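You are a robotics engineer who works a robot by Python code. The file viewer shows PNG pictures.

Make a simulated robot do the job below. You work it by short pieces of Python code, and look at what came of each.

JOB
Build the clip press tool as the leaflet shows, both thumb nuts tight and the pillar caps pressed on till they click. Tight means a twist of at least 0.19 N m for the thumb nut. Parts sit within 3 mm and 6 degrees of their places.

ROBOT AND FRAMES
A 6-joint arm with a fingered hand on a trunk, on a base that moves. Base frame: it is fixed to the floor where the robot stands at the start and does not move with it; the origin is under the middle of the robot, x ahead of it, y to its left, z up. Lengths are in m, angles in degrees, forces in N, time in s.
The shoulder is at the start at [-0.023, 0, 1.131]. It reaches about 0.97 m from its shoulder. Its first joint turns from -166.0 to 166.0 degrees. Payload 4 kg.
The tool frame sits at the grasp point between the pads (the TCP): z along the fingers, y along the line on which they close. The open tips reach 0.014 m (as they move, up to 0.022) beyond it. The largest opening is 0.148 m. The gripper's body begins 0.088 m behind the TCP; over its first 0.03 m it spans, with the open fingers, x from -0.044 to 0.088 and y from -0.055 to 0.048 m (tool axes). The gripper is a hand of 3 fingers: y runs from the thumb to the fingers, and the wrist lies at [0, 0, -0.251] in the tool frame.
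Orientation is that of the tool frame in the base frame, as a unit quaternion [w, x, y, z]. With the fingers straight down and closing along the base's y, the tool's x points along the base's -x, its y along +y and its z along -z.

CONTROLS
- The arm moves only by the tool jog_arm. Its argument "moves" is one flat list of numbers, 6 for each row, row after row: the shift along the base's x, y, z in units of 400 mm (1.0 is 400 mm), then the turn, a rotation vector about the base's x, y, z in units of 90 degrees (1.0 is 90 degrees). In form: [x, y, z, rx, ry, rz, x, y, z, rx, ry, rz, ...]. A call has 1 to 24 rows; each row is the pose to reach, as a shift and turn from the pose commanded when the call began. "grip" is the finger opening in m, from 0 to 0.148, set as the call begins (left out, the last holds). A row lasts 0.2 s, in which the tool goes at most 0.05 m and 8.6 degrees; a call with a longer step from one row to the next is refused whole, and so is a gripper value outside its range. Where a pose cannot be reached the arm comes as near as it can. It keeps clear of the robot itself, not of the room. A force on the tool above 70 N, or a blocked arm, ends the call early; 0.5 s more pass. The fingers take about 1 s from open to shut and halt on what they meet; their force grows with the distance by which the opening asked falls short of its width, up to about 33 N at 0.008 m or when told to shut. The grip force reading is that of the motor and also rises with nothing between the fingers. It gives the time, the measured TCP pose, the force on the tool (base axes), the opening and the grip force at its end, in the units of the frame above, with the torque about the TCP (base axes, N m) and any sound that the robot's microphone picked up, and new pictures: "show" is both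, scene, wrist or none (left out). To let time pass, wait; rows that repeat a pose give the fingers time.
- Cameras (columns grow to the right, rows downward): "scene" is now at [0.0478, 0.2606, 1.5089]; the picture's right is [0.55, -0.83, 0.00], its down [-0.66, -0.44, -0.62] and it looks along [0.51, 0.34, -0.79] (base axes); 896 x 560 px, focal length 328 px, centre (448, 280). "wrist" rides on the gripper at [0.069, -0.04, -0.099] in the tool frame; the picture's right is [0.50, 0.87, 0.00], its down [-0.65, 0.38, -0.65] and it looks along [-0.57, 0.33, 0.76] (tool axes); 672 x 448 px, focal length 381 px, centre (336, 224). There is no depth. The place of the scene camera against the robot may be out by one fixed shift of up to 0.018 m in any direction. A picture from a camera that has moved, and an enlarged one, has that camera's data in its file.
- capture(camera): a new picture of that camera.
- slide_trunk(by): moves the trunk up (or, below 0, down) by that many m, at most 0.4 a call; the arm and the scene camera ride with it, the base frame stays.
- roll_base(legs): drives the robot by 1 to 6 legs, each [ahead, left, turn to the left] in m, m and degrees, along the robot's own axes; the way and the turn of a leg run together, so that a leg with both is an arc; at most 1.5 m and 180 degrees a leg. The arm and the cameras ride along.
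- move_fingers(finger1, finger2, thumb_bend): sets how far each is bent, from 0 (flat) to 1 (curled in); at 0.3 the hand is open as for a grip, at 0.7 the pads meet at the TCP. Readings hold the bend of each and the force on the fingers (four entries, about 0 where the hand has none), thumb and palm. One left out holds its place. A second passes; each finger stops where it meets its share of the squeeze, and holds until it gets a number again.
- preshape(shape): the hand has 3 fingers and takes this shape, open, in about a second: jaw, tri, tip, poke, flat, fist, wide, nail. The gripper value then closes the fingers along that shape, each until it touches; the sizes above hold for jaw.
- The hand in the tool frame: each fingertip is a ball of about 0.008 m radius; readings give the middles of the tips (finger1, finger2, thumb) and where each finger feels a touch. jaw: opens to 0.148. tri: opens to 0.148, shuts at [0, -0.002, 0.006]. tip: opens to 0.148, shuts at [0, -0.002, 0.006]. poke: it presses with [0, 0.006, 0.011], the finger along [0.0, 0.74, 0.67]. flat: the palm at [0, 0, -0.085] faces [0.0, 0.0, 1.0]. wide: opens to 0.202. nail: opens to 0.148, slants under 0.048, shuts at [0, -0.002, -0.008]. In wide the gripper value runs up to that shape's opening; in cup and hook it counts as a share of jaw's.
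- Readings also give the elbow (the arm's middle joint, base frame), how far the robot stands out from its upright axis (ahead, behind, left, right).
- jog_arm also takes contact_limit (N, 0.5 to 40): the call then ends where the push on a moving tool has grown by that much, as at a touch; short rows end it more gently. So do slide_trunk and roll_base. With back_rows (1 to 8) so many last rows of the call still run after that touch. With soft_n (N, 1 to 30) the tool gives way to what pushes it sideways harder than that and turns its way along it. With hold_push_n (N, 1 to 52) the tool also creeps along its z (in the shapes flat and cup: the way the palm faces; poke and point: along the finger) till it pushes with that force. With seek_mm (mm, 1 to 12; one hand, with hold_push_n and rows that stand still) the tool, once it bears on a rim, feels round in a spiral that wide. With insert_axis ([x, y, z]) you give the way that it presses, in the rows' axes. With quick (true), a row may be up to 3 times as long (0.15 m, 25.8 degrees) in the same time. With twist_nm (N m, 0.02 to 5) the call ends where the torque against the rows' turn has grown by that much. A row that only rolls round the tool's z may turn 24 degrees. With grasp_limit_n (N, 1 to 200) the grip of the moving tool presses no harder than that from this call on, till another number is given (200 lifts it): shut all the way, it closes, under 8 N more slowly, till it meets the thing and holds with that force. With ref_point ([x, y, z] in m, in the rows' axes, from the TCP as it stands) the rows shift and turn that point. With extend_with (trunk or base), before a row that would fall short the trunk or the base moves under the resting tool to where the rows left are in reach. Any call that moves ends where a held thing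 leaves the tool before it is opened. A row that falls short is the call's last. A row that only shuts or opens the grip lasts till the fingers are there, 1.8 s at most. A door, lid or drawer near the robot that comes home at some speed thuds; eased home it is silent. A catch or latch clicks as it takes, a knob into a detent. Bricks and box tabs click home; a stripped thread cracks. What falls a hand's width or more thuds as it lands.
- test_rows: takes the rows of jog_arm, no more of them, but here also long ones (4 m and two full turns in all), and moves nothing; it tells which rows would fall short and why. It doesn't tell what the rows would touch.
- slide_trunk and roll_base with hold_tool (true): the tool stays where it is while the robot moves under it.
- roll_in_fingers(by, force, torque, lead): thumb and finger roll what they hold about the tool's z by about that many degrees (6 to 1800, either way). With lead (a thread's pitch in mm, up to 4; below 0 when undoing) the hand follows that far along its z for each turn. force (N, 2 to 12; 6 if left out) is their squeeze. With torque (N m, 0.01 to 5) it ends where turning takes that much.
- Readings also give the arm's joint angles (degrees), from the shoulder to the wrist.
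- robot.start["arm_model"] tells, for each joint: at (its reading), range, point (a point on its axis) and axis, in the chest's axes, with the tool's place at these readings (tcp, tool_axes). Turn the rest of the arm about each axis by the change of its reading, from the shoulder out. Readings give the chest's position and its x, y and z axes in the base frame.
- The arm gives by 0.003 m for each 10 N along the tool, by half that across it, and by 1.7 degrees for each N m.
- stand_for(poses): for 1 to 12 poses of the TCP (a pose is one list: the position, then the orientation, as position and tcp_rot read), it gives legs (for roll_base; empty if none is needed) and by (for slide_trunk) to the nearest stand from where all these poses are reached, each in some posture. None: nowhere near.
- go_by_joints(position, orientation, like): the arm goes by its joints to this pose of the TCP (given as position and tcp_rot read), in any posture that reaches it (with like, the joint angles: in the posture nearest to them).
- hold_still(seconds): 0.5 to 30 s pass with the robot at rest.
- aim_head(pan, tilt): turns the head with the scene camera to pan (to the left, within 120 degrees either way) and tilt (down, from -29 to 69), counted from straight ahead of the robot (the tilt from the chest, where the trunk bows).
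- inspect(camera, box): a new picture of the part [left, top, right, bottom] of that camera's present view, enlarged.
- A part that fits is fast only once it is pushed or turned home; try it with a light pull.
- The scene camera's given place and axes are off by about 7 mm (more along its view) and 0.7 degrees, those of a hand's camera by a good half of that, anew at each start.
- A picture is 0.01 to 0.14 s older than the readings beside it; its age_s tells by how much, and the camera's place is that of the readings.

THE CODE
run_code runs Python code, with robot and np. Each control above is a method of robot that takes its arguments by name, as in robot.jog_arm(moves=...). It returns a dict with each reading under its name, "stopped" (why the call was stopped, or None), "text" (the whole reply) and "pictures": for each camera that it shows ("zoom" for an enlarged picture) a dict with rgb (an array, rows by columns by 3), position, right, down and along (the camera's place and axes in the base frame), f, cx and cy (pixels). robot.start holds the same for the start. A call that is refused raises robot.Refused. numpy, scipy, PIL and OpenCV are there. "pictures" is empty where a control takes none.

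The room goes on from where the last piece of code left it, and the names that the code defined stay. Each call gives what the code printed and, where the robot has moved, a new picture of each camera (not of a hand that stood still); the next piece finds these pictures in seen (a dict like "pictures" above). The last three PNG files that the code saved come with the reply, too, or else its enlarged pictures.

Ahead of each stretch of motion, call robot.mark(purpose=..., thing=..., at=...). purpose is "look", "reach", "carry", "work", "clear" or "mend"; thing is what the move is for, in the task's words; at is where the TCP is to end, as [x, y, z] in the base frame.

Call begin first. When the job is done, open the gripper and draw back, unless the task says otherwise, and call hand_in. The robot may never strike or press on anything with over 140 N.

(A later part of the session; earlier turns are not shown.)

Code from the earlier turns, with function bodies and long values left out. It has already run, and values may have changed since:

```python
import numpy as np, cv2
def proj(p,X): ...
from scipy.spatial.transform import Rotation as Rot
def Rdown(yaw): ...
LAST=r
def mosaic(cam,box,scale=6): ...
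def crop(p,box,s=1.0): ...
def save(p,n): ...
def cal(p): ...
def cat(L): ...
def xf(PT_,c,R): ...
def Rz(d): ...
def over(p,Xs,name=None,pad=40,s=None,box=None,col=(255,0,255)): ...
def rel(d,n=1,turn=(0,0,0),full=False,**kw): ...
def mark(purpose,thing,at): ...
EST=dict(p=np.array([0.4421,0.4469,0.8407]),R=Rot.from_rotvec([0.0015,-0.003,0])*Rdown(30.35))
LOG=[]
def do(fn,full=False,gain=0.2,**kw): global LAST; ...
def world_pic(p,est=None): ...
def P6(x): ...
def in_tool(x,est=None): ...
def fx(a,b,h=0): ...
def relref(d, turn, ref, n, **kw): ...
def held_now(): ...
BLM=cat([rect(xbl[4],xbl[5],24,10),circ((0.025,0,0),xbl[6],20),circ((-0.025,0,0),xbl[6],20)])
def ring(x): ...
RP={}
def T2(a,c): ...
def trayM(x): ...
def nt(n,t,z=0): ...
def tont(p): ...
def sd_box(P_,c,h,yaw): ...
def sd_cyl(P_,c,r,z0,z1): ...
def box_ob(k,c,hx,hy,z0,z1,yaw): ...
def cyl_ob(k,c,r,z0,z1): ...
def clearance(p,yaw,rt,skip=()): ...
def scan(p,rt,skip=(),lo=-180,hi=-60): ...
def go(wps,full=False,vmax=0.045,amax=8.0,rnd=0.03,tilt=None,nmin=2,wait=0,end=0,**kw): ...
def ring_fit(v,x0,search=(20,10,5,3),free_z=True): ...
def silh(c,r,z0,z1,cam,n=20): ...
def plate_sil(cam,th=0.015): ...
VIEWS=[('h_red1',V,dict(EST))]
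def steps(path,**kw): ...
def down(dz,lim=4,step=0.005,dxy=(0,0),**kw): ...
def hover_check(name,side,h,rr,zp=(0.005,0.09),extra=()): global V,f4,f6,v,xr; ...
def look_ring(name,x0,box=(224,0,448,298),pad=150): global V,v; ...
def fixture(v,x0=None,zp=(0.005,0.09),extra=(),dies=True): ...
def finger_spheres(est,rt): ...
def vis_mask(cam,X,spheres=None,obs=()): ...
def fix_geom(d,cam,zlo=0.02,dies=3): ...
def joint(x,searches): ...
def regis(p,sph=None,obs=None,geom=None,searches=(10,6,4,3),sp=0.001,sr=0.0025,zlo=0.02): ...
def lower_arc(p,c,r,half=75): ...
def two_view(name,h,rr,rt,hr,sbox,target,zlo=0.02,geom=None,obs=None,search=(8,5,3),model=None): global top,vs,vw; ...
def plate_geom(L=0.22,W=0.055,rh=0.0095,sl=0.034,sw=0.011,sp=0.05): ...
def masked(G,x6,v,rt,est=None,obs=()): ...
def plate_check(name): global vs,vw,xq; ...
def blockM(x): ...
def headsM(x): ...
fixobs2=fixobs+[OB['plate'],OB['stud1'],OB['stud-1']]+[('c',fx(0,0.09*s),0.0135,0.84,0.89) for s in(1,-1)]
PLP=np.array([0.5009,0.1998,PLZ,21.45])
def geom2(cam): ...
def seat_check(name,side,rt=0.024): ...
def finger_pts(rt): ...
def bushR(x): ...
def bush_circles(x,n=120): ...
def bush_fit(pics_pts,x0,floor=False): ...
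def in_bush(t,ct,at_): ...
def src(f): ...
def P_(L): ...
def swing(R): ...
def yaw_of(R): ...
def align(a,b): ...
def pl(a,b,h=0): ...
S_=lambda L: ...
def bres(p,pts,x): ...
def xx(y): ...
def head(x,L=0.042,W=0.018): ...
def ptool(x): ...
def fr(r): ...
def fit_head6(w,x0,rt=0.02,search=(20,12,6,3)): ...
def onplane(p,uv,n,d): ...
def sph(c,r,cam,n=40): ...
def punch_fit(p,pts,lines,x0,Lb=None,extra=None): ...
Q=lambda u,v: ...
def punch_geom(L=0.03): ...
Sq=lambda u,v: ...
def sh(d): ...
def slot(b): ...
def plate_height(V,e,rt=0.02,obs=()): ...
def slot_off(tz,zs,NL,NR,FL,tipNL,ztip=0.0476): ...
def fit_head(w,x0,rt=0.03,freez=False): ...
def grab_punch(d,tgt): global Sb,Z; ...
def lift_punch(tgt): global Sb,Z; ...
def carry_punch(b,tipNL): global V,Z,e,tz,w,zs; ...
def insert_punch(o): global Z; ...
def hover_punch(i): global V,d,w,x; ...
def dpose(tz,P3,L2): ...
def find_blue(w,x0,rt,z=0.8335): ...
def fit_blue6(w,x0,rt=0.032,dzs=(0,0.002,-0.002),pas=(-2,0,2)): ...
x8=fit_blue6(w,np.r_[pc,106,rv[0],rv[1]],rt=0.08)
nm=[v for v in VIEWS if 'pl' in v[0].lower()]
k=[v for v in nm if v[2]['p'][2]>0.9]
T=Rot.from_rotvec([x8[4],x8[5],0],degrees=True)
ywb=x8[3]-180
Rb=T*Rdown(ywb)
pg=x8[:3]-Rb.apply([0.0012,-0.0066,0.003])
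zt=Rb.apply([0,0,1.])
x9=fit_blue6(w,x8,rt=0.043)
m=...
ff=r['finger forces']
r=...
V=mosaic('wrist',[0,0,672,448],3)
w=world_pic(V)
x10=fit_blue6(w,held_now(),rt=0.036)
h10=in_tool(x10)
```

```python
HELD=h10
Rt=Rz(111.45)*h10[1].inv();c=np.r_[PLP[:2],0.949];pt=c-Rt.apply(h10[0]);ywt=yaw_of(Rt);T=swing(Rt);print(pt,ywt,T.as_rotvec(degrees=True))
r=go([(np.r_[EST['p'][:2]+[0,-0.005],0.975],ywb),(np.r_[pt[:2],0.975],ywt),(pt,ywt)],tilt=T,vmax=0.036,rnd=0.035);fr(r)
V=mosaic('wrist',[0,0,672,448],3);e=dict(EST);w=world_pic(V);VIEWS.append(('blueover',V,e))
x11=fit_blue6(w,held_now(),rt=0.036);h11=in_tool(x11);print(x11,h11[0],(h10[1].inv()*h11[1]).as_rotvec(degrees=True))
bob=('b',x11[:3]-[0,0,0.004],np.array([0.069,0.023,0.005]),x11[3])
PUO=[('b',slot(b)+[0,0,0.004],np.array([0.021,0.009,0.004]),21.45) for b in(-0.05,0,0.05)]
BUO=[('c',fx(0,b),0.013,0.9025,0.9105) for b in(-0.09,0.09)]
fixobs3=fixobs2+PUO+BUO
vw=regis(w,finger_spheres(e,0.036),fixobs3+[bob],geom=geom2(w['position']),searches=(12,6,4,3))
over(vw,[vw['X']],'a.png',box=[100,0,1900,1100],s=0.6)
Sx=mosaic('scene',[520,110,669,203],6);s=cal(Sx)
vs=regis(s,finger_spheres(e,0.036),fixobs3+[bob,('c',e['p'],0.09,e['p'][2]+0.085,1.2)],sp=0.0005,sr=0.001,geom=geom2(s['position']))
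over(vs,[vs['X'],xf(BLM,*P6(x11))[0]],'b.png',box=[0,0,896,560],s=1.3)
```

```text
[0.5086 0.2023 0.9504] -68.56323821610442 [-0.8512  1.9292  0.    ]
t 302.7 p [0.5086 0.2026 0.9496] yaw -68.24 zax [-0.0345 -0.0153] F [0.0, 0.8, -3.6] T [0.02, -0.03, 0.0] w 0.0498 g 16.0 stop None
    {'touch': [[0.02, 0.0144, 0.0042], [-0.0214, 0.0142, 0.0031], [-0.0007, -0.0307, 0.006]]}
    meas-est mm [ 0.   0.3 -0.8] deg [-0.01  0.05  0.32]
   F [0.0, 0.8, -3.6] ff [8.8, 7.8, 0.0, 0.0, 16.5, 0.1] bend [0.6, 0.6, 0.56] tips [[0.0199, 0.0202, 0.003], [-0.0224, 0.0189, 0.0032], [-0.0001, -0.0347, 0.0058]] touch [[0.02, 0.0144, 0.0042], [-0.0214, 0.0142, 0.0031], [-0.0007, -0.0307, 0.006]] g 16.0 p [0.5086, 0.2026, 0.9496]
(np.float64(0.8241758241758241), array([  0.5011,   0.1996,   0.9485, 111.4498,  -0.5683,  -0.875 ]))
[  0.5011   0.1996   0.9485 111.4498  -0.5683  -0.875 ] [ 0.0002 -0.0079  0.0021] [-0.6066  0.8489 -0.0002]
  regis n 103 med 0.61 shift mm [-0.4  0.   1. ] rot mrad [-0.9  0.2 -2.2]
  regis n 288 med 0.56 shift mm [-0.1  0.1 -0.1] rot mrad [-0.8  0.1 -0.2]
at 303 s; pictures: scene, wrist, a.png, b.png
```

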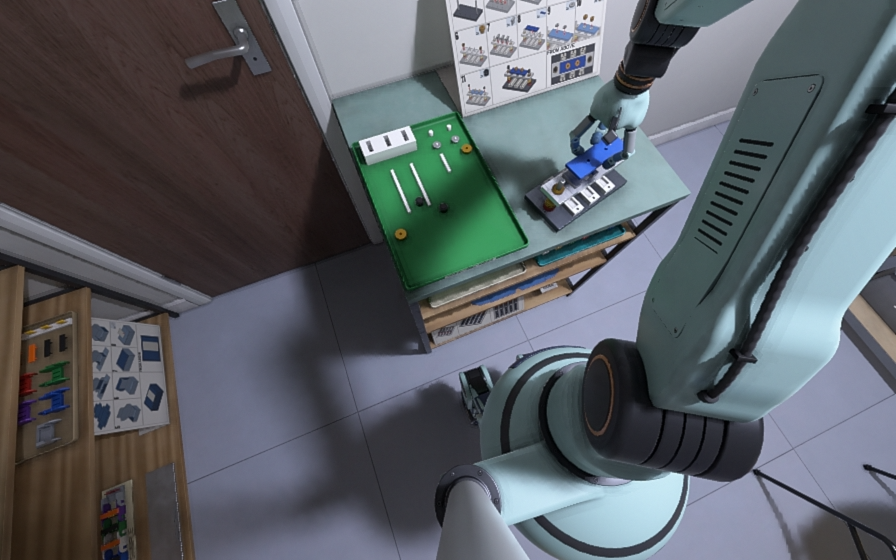

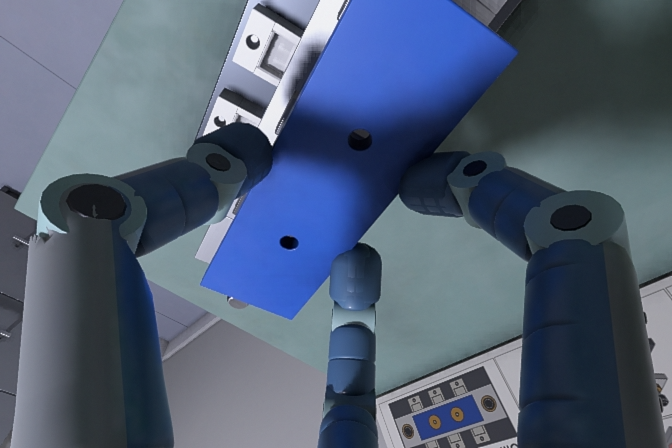

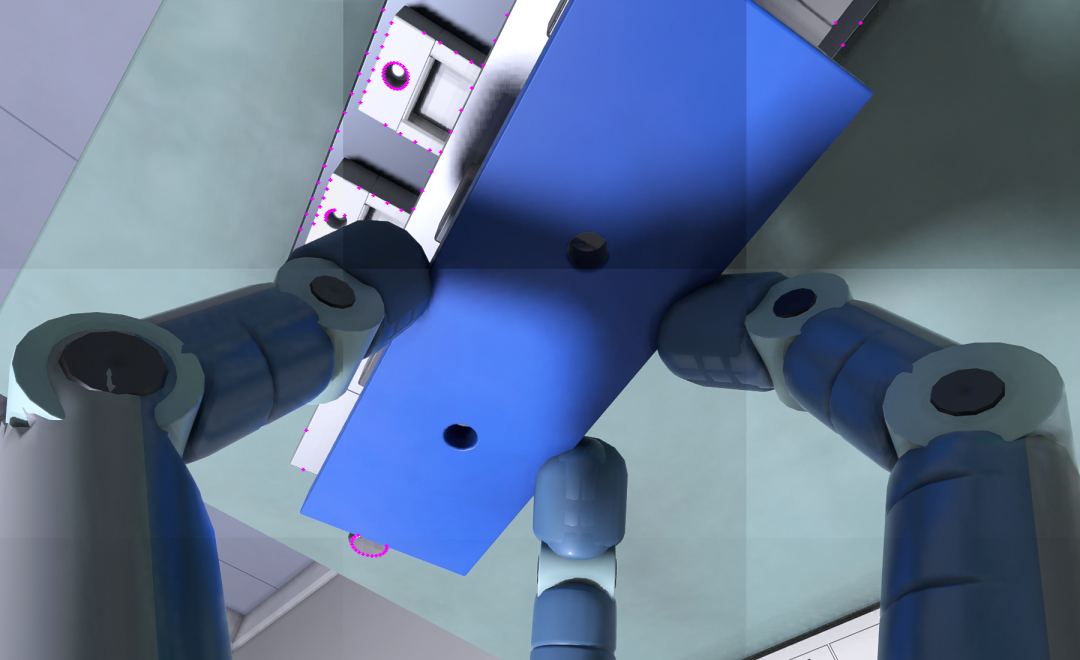

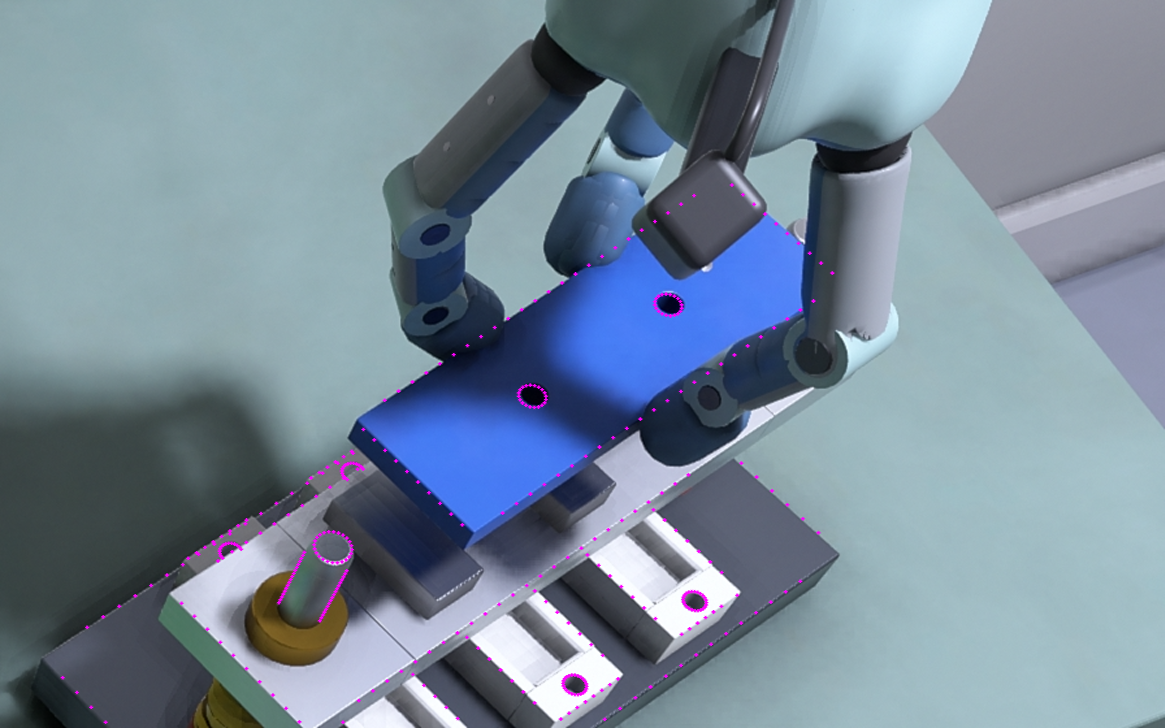

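```python
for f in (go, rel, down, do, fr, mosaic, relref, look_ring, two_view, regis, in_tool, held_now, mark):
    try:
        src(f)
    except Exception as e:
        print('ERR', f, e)
print(EST, x11, h11, PLP)
m = mosaic('scene',[520,110,669,203],6)
save(m,'s.png') if False else None
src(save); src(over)
```

```text
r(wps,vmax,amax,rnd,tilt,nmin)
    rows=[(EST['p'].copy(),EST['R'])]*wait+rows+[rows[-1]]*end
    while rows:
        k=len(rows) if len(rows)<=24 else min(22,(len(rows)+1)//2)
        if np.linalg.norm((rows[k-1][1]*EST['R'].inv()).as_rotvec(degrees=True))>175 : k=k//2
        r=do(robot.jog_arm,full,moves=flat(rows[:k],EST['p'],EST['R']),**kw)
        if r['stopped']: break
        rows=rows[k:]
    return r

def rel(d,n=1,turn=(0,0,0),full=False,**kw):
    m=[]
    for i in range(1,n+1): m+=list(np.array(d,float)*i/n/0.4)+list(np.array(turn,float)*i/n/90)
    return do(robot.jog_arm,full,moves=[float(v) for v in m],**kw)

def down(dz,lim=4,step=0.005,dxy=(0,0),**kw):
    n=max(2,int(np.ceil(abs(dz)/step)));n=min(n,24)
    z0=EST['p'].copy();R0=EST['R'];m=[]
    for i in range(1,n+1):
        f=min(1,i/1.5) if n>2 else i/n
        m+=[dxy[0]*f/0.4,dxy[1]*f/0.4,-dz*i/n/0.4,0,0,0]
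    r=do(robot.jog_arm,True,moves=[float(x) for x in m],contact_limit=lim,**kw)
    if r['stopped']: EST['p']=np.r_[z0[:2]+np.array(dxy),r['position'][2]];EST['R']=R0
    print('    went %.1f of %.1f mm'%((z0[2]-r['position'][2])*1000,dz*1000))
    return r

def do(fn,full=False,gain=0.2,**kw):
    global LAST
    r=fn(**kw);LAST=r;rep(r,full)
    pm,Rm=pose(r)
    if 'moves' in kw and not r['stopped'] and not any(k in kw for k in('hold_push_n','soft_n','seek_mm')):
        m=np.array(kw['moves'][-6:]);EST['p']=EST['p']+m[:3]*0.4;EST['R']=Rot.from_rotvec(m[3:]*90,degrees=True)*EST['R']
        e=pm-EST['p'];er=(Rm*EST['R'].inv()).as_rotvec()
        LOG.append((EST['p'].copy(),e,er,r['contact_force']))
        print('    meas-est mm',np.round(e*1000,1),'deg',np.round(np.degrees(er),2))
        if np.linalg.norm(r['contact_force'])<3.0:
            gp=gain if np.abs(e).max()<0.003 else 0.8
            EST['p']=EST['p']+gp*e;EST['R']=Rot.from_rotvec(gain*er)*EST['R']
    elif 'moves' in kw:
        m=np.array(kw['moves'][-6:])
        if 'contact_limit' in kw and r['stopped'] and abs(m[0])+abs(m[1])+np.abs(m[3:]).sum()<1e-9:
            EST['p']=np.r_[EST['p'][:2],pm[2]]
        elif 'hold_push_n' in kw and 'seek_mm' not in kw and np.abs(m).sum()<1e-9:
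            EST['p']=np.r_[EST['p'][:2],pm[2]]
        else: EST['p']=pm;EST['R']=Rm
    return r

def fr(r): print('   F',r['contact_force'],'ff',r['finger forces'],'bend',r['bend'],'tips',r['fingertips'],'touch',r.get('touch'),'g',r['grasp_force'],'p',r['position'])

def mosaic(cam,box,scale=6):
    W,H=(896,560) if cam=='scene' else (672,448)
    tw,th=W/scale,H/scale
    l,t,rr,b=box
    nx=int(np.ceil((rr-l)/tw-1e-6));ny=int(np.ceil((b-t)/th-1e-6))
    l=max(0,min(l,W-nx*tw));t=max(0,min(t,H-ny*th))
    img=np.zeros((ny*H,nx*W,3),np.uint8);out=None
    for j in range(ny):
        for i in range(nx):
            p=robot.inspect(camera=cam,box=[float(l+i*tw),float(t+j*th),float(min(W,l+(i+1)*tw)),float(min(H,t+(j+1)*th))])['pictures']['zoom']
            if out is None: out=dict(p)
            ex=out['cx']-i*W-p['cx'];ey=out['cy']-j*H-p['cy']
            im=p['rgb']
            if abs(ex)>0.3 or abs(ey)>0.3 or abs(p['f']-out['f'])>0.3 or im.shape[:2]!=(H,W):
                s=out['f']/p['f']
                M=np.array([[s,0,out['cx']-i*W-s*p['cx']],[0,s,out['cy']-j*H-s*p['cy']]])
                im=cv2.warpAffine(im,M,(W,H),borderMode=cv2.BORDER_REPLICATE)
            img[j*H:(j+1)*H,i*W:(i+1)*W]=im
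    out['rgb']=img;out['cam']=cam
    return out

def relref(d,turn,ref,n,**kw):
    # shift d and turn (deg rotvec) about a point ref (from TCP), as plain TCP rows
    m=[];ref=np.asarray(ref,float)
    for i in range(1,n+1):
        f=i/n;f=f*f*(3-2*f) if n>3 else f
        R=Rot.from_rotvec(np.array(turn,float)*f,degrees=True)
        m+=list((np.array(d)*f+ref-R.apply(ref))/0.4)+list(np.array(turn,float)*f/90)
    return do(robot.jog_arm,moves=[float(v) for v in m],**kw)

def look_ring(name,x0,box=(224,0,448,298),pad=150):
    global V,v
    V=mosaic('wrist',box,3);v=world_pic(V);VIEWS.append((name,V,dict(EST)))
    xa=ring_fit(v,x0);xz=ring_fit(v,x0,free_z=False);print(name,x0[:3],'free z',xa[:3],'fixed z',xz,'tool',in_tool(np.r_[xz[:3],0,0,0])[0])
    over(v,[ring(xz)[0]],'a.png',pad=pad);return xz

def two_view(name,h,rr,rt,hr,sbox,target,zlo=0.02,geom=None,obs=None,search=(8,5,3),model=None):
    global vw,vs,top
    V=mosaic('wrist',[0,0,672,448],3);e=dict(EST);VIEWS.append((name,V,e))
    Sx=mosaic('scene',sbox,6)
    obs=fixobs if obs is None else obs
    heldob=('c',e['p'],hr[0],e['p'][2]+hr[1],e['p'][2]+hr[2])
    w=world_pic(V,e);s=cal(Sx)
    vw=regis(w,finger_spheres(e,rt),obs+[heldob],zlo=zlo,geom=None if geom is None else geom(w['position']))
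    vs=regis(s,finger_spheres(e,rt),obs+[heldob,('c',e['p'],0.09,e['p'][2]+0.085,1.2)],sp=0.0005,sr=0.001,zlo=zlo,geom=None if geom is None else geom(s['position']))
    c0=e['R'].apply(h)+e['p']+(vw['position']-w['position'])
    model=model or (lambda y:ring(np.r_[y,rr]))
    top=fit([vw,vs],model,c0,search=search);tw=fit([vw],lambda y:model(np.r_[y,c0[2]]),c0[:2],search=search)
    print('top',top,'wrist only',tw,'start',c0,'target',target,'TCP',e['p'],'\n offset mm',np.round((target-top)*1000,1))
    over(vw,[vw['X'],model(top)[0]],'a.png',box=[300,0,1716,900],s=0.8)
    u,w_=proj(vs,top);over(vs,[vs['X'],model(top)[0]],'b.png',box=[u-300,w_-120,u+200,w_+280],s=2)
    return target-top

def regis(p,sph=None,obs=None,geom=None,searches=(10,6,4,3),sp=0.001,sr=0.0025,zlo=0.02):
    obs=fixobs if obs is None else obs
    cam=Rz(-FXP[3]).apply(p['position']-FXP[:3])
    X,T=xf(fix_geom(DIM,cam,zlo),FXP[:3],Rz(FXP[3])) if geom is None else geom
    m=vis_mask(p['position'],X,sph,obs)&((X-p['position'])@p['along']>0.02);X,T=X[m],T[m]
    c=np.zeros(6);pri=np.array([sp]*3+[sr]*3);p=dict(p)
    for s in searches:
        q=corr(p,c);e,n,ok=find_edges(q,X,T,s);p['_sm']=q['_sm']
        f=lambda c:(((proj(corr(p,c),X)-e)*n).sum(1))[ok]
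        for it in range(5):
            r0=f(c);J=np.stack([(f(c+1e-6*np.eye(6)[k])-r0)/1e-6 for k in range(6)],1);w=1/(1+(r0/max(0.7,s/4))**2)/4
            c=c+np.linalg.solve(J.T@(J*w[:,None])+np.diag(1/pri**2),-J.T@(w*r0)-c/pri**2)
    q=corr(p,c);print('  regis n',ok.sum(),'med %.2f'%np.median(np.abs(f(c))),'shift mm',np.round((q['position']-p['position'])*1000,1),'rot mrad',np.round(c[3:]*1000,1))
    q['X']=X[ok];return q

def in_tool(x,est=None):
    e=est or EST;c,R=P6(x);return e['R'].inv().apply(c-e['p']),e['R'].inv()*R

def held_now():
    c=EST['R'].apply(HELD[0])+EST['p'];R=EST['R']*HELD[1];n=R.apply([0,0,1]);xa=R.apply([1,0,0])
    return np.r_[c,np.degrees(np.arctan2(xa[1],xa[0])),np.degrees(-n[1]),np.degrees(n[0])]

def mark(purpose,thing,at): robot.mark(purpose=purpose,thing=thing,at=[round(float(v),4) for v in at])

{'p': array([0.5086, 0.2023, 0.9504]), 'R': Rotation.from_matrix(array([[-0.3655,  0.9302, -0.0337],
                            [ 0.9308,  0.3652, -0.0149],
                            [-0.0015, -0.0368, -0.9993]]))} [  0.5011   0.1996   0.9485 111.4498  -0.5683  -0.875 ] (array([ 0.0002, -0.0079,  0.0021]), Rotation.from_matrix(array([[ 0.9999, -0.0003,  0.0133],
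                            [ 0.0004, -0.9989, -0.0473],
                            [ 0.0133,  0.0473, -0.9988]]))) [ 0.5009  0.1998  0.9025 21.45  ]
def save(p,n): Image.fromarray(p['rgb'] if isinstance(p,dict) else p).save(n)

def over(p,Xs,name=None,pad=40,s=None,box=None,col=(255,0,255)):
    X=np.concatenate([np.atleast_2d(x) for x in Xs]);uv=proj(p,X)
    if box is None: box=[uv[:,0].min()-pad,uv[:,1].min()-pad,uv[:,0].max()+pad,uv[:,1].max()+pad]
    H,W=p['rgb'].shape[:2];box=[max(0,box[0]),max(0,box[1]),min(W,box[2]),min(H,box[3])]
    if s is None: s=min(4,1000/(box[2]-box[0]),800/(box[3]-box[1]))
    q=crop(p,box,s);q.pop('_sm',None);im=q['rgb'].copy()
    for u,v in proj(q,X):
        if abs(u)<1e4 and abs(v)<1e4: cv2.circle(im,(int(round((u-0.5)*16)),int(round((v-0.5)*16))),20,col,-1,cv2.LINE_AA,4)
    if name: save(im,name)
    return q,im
at 303 s; pictures: 1109_zoom.png
```

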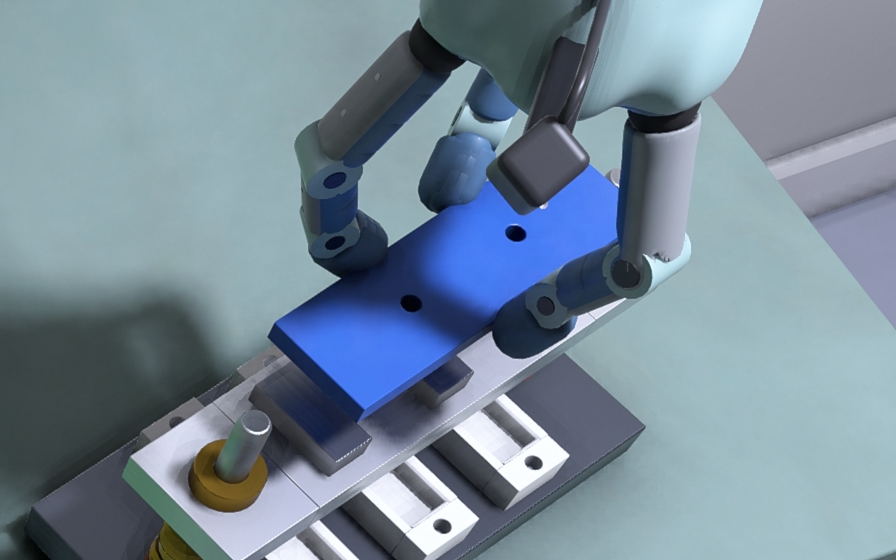

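```python
for o in fixobs3: print(o)
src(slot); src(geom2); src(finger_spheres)
print(LAST['fingertips'], LAST['position'], LAST['contact_force'])
print(BLM if not callable(BLM) else 'fn')
V=mosaic('wrist',[0,0,672,448],3)
save(cv2.resize(V['rgb'],(1344,896),interpolation=cv2.INTER_AREA),'a.png')
```

```text
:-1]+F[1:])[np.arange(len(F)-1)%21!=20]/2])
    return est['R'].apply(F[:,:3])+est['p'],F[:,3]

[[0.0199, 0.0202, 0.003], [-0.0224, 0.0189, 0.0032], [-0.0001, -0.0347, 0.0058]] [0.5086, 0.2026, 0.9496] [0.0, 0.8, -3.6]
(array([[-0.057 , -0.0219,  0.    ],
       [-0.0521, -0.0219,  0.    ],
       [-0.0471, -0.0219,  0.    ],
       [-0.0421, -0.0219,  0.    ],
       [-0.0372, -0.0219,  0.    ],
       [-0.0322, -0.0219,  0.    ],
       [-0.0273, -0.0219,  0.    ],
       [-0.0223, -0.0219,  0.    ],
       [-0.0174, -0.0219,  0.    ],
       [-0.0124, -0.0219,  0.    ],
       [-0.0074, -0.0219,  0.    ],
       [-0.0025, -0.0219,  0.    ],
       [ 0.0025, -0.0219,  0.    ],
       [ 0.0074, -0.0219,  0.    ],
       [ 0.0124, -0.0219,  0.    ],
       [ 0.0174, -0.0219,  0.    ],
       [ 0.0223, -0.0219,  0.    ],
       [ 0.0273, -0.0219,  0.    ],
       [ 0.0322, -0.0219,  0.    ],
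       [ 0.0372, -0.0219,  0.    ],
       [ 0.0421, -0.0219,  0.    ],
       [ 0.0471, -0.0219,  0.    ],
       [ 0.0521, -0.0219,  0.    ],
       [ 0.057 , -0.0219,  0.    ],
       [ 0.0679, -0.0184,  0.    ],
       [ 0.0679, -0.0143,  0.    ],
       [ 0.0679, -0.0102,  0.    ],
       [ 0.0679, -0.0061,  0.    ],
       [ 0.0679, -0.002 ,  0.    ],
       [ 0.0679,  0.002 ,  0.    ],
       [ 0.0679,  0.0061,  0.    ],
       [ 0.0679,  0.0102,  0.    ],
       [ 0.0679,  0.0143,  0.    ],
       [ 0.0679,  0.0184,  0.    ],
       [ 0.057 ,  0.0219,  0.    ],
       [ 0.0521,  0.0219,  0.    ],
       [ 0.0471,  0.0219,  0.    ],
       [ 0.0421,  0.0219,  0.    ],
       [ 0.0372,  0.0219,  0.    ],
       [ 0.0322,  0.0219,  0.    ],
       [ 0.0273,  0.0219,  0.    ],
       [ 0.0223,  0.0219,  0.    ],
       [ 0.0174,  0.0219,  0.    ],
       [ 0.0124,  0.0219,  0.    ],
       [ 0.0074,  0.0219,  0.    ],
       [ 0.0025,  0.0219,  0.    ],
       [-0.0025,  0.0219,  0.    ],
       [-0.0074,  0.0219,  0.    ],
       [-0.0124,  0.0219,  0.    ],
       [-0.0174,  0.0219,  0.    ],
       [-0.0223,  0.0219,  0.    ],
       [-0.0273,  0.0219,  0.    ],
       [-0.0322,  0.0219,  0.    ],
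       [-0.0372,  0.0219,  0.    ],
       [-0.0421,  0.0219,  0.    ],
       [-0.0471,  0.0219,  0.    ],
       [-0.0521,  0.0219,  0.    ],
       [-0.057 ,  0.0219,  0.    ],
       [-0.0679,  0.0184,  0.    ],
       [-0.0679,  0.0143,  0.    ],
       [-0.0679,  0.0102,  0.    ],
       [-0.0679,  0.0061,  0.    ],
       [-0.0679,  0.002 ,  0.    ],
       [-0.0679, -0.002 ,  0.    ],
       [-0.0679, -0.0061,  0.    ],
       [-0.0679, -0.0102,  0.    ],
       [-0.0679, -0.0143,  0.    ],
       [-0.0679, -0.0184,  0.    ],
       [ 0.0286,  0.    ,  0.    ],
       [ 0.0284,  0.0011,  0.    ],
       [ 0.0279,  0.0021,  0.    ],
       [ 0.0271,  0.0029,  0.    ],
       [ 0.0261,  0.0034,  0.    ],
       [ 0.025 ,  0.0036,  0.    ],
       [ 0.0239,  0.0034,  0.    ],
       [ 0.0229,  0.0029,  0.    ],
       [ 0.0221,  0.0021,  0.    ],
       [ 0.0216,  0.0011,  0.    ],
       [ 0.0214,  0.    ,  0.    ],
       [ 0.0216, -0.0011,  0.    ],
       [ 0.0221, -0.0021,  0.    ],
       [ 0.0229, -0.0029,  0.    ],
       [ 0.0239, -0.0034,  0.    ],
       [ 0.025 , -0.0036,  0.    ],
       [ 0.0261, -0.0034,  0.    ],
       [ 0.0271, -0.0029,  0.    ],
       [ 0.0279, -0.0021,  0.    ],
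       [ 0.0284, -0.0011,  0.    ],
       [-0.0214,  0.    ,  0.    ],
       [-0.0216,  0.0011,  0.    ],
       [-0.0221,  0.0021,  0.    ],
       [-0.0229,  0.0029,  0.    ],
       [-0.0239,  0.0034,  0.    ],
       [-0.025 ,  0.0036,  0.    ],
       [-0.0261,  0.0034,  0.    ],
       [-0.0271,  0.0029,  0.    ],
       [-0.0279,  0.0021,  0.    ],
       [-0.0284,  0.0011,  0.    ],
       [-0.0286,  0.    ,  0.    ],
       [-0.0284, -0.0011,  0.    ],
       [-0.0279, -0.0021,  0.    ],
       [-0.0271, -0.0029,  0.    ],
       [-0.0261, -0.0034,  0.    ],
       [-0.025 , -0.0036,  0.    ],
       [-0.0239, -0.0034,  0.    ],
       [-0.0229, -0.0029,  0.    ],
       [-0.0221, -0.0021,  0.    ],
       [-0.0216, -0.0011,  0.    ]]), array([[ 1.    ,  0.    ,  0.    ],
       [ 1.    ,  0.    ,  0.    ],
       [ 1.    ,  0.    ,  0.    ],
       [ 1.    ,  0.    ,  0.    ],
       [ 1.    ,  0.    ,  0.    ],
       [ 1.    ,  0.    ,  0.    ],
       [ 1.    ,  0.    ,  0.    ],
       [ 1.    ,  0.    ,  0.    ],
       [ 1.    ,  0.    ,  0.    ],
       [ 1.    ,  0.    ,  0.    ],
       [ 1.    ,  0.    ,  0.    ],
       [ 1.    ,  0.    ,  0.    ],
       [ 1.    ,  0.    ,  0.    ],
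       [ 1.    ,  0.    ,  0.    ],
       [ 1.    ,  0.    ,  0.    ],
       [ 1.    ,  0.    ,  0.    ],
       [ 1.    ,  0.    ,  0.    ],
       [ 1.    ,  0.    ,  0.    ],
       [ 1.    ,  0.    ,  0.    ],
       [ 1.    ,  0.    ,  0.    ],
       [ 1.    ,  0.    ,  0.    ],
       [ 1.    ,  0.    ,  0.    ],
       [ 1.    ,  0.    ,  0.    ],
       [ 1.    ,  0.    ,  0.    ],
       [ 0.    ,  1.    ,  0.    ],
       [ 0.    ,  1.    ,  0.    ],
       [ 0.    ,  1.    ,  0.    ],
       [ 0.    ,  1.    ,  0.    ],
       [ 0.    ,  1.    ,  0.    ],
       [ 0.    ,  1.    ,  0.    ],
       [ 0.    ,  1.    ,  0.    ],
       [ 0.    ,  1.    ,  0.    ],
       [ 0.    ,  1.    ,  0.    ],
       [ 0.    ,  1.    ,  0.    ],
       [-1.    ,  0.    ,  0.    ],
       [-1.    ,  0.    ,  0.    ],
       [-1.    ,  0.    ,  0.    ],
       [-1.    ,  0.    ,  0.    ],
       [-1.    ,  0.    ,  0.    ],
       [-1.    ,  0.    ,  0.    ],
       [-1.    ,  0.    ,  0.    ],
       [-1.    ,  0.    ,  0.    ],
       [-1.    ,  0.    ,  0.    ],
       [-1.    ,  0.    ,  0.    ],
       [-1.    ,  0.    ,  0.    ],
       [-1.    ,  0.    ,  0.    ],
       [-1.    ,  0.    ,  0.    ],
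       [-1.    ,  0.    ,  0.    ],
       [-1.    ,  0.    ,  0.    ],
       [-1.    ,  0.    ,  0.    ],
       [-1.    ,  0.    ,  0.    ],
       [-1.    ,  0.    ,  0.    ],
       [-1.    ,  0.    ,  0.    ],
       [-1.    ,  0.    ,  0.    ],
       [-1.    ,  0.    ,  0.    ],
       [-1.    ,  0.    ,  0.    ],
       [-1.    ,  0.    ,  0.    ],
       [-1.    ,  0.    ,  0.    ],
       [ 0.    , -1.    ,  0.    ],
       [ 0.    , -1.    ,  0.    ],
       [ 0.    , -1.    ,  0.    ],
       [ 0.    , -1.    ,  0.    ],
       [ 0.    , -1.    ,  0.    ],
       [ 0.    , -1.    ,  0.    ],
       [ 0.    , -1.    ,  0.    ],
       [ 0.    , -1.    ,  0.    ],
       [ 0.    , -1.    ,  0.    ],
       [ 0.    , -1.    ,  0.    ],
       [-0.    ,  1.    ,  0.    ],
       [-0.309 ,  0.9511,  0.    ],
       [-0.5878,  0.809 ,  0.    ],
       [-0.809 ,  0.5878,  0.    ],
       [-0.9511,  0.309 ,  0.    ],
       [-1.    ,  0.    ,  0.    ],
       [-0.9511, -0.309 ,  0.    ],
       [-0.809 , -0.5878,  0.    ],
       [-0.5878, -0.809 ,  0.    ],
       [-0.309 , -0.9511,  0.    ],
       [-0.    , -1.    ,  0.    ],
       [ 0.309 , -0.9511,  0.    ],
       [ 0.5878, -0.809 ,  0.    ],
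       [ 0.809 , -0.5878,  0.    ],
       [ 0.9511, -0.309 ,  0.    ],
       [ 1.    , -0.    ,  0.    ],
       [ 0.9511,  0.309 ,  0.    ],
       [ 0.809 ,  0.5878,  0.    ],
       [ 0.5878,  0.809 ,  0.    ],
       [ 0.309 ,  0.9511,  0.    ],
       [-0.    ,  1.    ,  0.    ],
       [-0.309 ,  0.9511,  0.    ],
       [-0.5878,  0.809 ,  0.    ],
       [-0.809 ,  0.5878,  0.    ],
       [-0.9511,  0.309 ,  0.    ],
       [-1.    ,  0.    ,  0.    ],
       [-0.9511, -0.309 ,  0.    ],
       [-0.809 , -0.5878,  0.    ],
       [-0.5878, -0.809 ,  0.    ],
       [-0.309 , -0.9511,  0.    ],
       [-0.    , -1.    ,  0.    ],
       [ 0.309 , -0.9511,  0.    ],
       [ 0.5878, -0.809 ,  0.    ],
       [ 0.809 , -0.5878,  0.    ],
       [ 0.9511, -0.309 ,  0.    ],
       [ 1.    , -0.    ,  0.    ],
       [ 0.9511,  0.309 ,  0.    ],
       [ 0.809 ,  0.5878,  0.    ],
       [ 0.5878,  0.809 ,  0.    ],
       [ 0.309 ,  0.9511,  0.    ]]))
at 303 s; pictures: a.png
```

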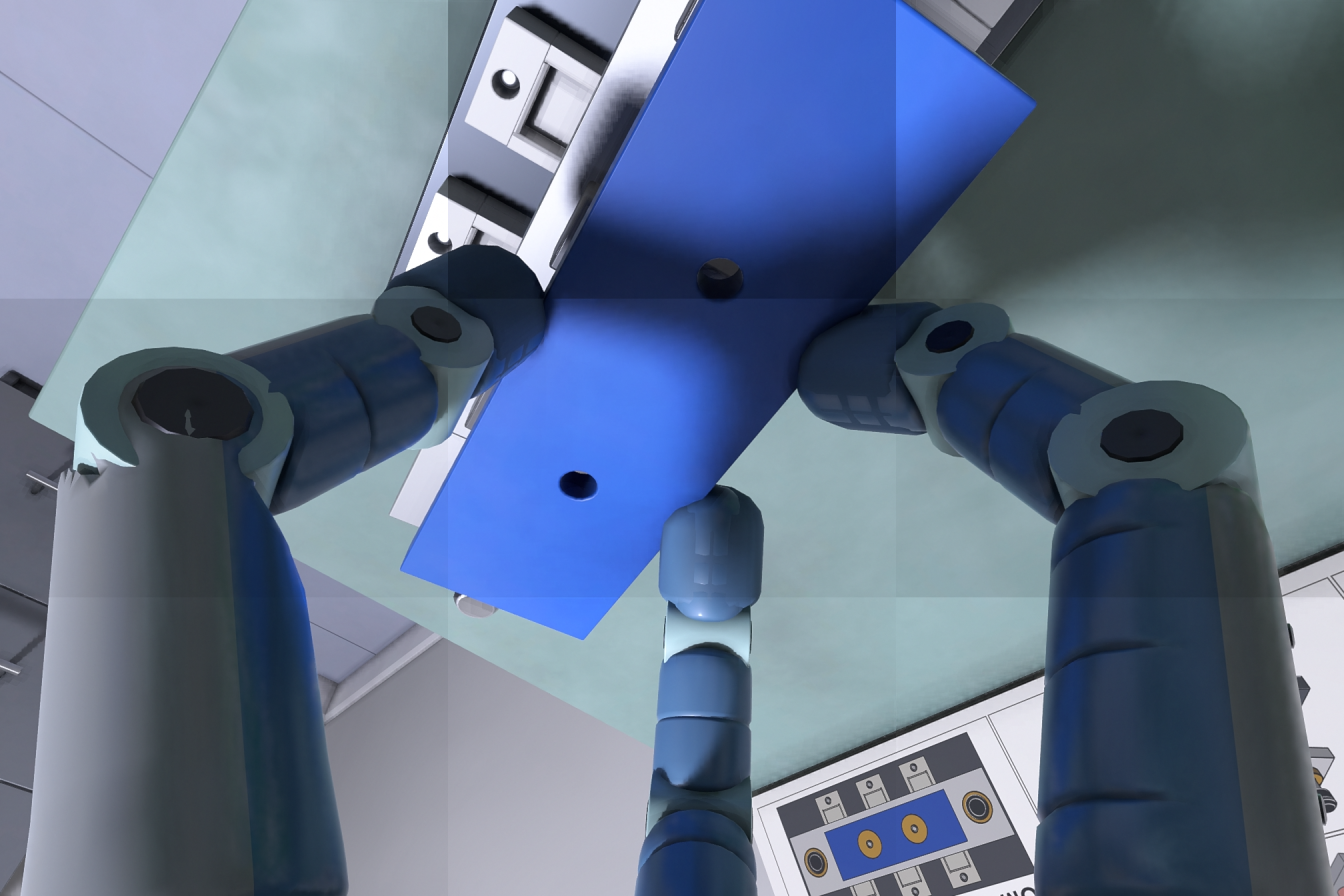

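```python
for o in fixobs3: print(str(o)[:200])
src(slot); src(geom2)
save(m,'s.png')
```

```text
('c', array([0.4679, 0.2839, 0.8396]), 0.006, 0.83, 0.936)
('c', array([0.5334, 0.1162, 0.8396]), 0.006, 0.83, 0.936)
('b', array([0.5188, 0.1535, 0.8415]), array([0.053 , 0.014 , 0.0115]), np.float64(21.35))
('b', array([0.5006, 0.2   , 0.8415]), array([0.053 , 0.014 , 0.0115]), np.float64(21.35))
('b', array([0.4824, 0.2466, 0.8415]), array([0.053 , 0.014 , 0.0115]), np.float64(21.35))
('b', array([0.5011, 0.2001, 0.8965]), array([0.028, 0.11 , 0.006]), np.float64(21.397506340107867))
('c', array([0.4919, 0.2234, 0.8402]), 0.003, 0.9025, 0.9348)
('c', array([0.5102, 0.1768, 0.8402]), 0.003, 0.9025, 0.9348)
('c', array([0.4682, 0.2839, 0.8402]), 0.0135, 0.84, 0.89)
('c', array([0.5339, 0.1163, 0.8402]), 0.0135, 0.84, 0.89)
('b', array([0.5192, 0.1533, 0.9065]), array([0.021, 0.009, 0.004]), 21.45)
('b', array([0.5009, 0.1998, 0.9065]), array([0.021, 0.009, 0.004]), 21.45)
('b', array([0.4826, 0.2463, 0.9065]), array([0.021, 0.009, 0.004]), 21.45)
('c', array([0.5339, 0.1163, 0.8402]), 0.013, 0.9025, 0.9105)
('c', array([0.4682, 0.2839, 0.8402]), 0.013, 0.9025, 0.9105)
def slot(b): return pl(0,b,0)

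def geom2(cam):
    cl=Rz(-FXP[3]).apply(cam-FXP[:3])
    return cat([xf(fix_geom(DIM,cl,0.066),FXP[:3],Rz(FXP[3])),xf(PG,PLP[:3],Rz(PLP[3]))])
at 303 s; pictures: s.png
```

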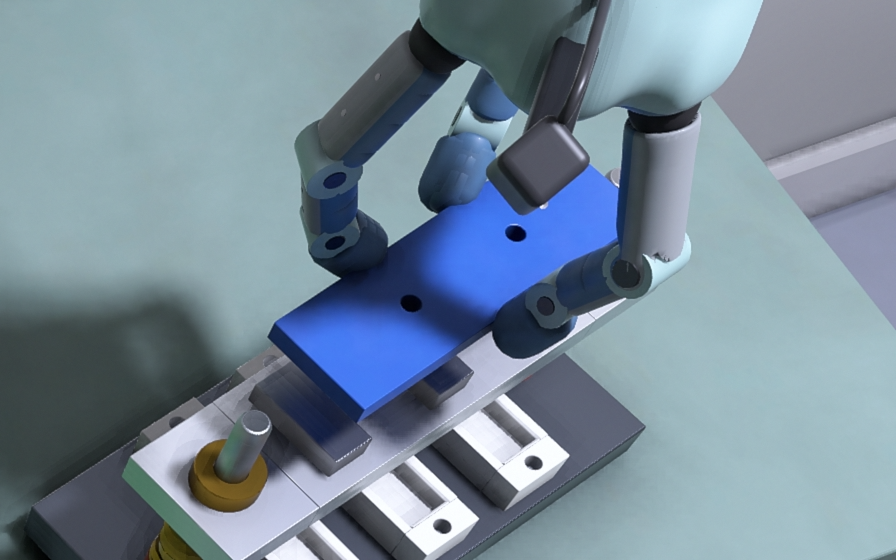

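```python
mark('carry','blue clamp plate',[0.5088,0.2025,0.920])
n=7;dz=0.0325;mv=[]
z0=EST['p'].copy();R0=EST['R'];turn=np.array([0.57,0.88,0])
for i in range(1,n+1):
    f=min(1,i/1.0)
    mv+=[0.0002*f/0.4,0.0002*f/0.4,-dz*i/n/0.4]+list(turn*f/90)
r=do(robot.jog_arm,True,moves=[float(x) for x in mv],contact_limit=5.5)
print('went',(z0[2]-r['position'][2])*1000);fr(r)
if r['stopped']:
    EST['p']=np.r_[z0[:2]+0.0002,r['position'][2]];EST['R']=Rot.from_rotvec(turn,degrees=True)*R0
m=mosaic('scene',[520,110,669,203],6);save(m,'s.png')
V=mosaic('wrist',[0,0,672,448],3)
save(cv2.resize(V['rgb'],(1344,896),interpolation=cv2.INTER_AREA),'a.png')
```

```text
t 305.1 p [0.5096 0.202  0.9198] yaw -68.40 zax [-0.0488 -0.0007] F [-0.3, -0.3, -1.4] T [-0.02, 0.0, -0.04] w 0.05 g 16.0 stop stopped in row 7: the force on the tool changed by as much as was asked; the commanded pose now lies on the row's line, as far along as the tool got
    {'touch': [[0.0194, 0.0135, 0.0035], [-0.0219, 0.0142, 0.003], [0.0003, -0.0302, 0.0061]]}
    tips [[0.0202, 0.0194, 0.0029], [-0.0209, 0.0189, 0.0032], [-0.0001, -0.0347, 0.0058]] ff [9.8, 7.7, 0.1, 0.0, 17.3, 0.0] bend [0.61, 0.6, 0.56] J [25.3, 29.9, 0.0, 103.3, 2.5, 42.8, -48.7]
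went 30.569213950476737
   F [-0.3, -0.3, -1.4] ff [9.8, 7.7, 0.1, 0.0, 17.3, 0.0] bend [0.61, 0.6, 0.56] tips [[0.0202, 0.0194, 0.0029], [-0.0209, 0.0189, 0.0032], [-0.0001, -0.0347, 0.0058]] touch [[0.0194, 0.0135, 0.0035], [-0.0219, 0.0142, 0.003], [0.0003, -0.0302, 0.0061]] g 16.0 p [0.5096, 0.202, 0.9198]
at 305 s; pictures: scene, wrist, s.png, a.png
```

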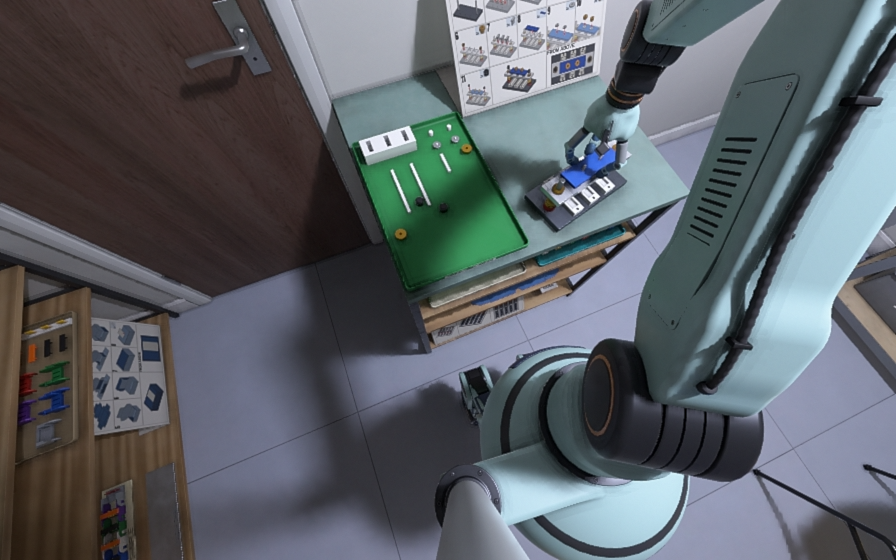

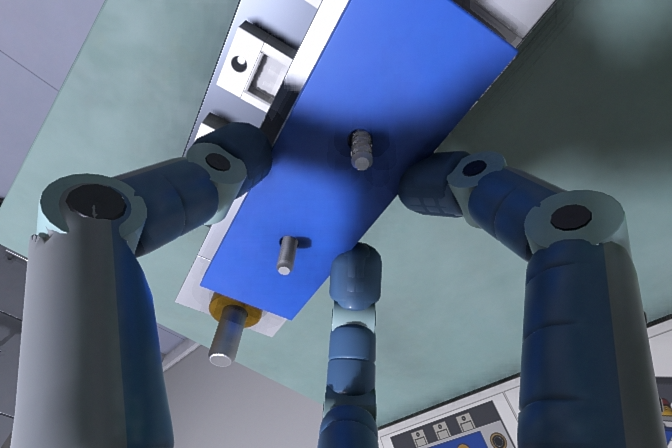

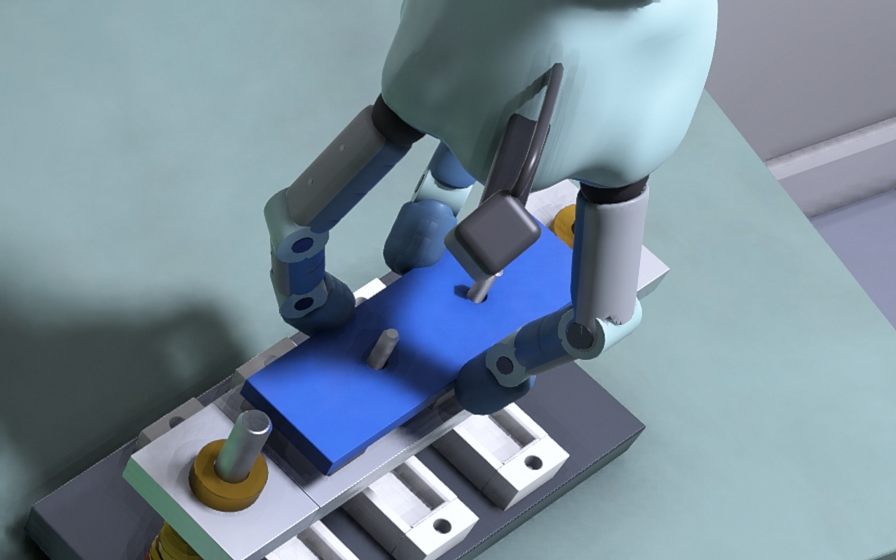

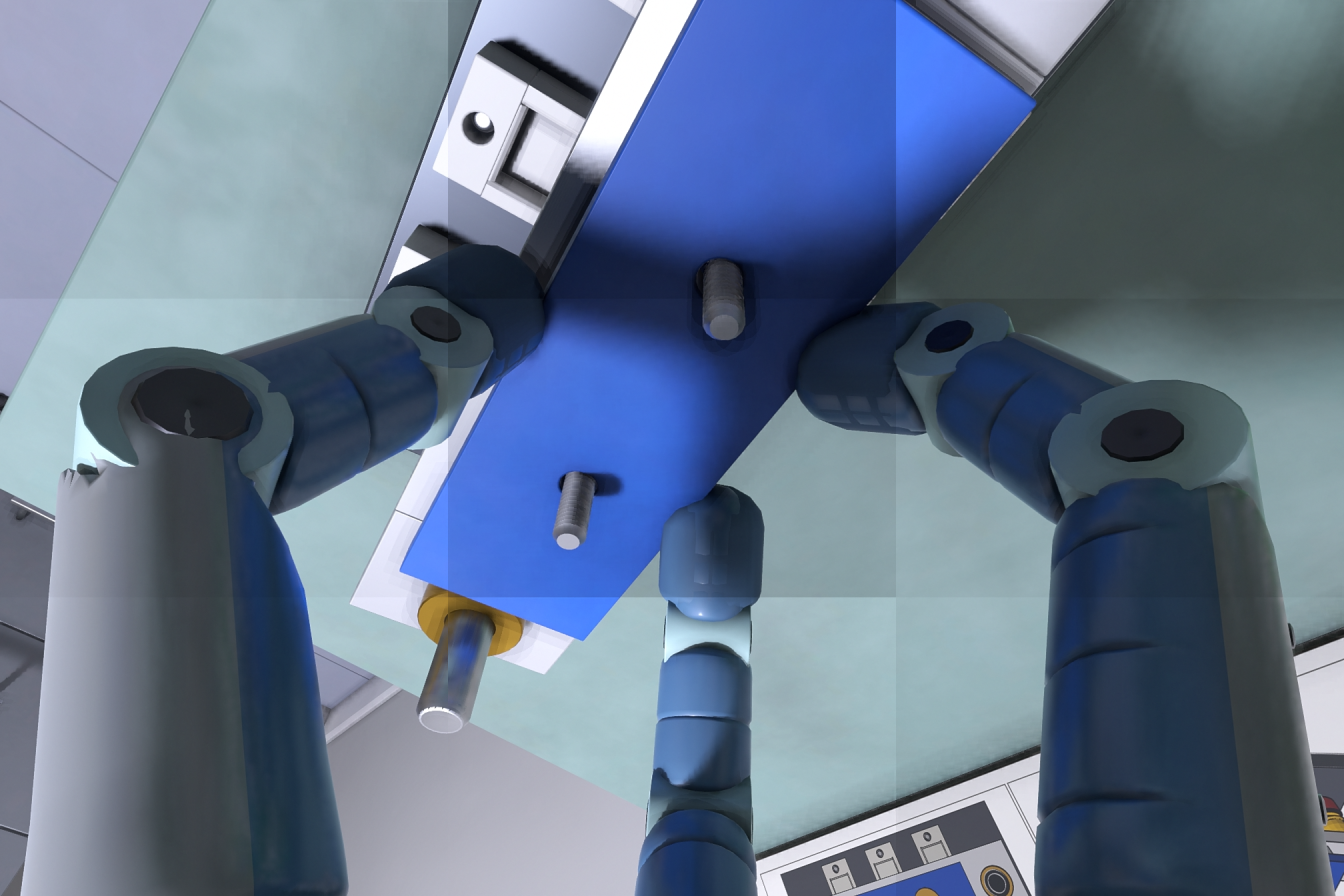

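```python
S1=mosaic('scene',[380,110,529,250],6);S1c=cal(S1)
def cropsave(p,X,half,name,s=4):
    u,v_=proj(p,np.asarray(X,float))
    q=crop(p,[u-half,v_-half*0.7,u+half,v_+half*0.7],s);save(q['rgb'],name);return q
cropsave(S1c,[0.705,0.45,0.835],160,'a.png',4)
cropsave(S1c,[0.545,0.543,0.835],130,'b.png',4)
cropsave(S1c,[0.4861,0.6289,0.835],80,'c.png',5)
print(RP); print([ (v[0]) for v in VIEWS])
```

```text
{'red1': array([0.5641, 0.6439, 0.8411, 0.014 , 0.0063]), 'red2': array([0.7698, 0.4638, 0.8417, 0.014 , 0.0063]), 'spr1': array([0.3878, 0.4934, 0.8622, 0.0125, 0.0066]), 'spr2': array([0.594 , 0.4759, 0.863 , 0.0125, 0.0066]), 'bush1': array([0.5223, 0.5629, 0.8458, 0.0129, 0.0062]), 'bush2': array([0.7699, 0.533 , 0.8468, 0.013 , 0.0062]), 'nut1': array([0.4829, 0.6281, 0.8408, 0.0121, 0.0033]), 'nut2': array([0.6771, 0.4205, 0.8416, 0.0122, 0.0033]), 'cap1': array([0.5592, 0.5683, 0.8433, 0.0098, 0.007 ]), 'cap2': array([0.5279, 0.5182, 0.8432, 0.0098, 0.007 ]), 'washerA': array([0.7093, 0.4884, 0.8384, 0.01  , 0.0034]), 'washerB': array([0.7157, 0.4389, 0.8386, 0.0099, 0.0034])}
['h_red1', 'on_red1', 'dn_red1', 'red2', 'red2g', 'h_red2', 'dn_red2', 'spr1', 'spr1g', 'h_spr1', 'spr2', 'spr2all', 'spr2g', 'h_spr2', 'plate', 'plate_g', 'plate_h', 'plate_low', 'plate_set', 'plate_rel', 'bush1', 'bush1all', 'bush1g', 'h_bush1', 'bush1_rel', 'bush2', 'bush2all', 'bush2d', 'bush2low', 'bush2s', 'b2close', 'b2lift', 'b2hover', 'b2on', 'b2rel', 'p0hover', 'p0grip', 'p0grip2', 'p0lift', 'p0hover2', 'p0grip3', 'p0grip4', 'p0up', 'nail34', 'p0hover3', 'p0grip5', 'p0lift2', 'p0slot', 'p1hover', 'pslot', 'p2hover', 'pslot', 'bluehover', 'bluedown', 'bluegrip', 'bluelift', 'bluehover2', 'bluegrip2', 'bluelift2', 'bluehover3', 'bluegrip3', 'bluelift3', 'bluelift4', 'bluehover4',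 'blueend', 'bluerim', 'blueprop', 'bluedown5', 'bluelift5', 'blueover']
at 305 s; pictures: a.png, b.png, c.png
```

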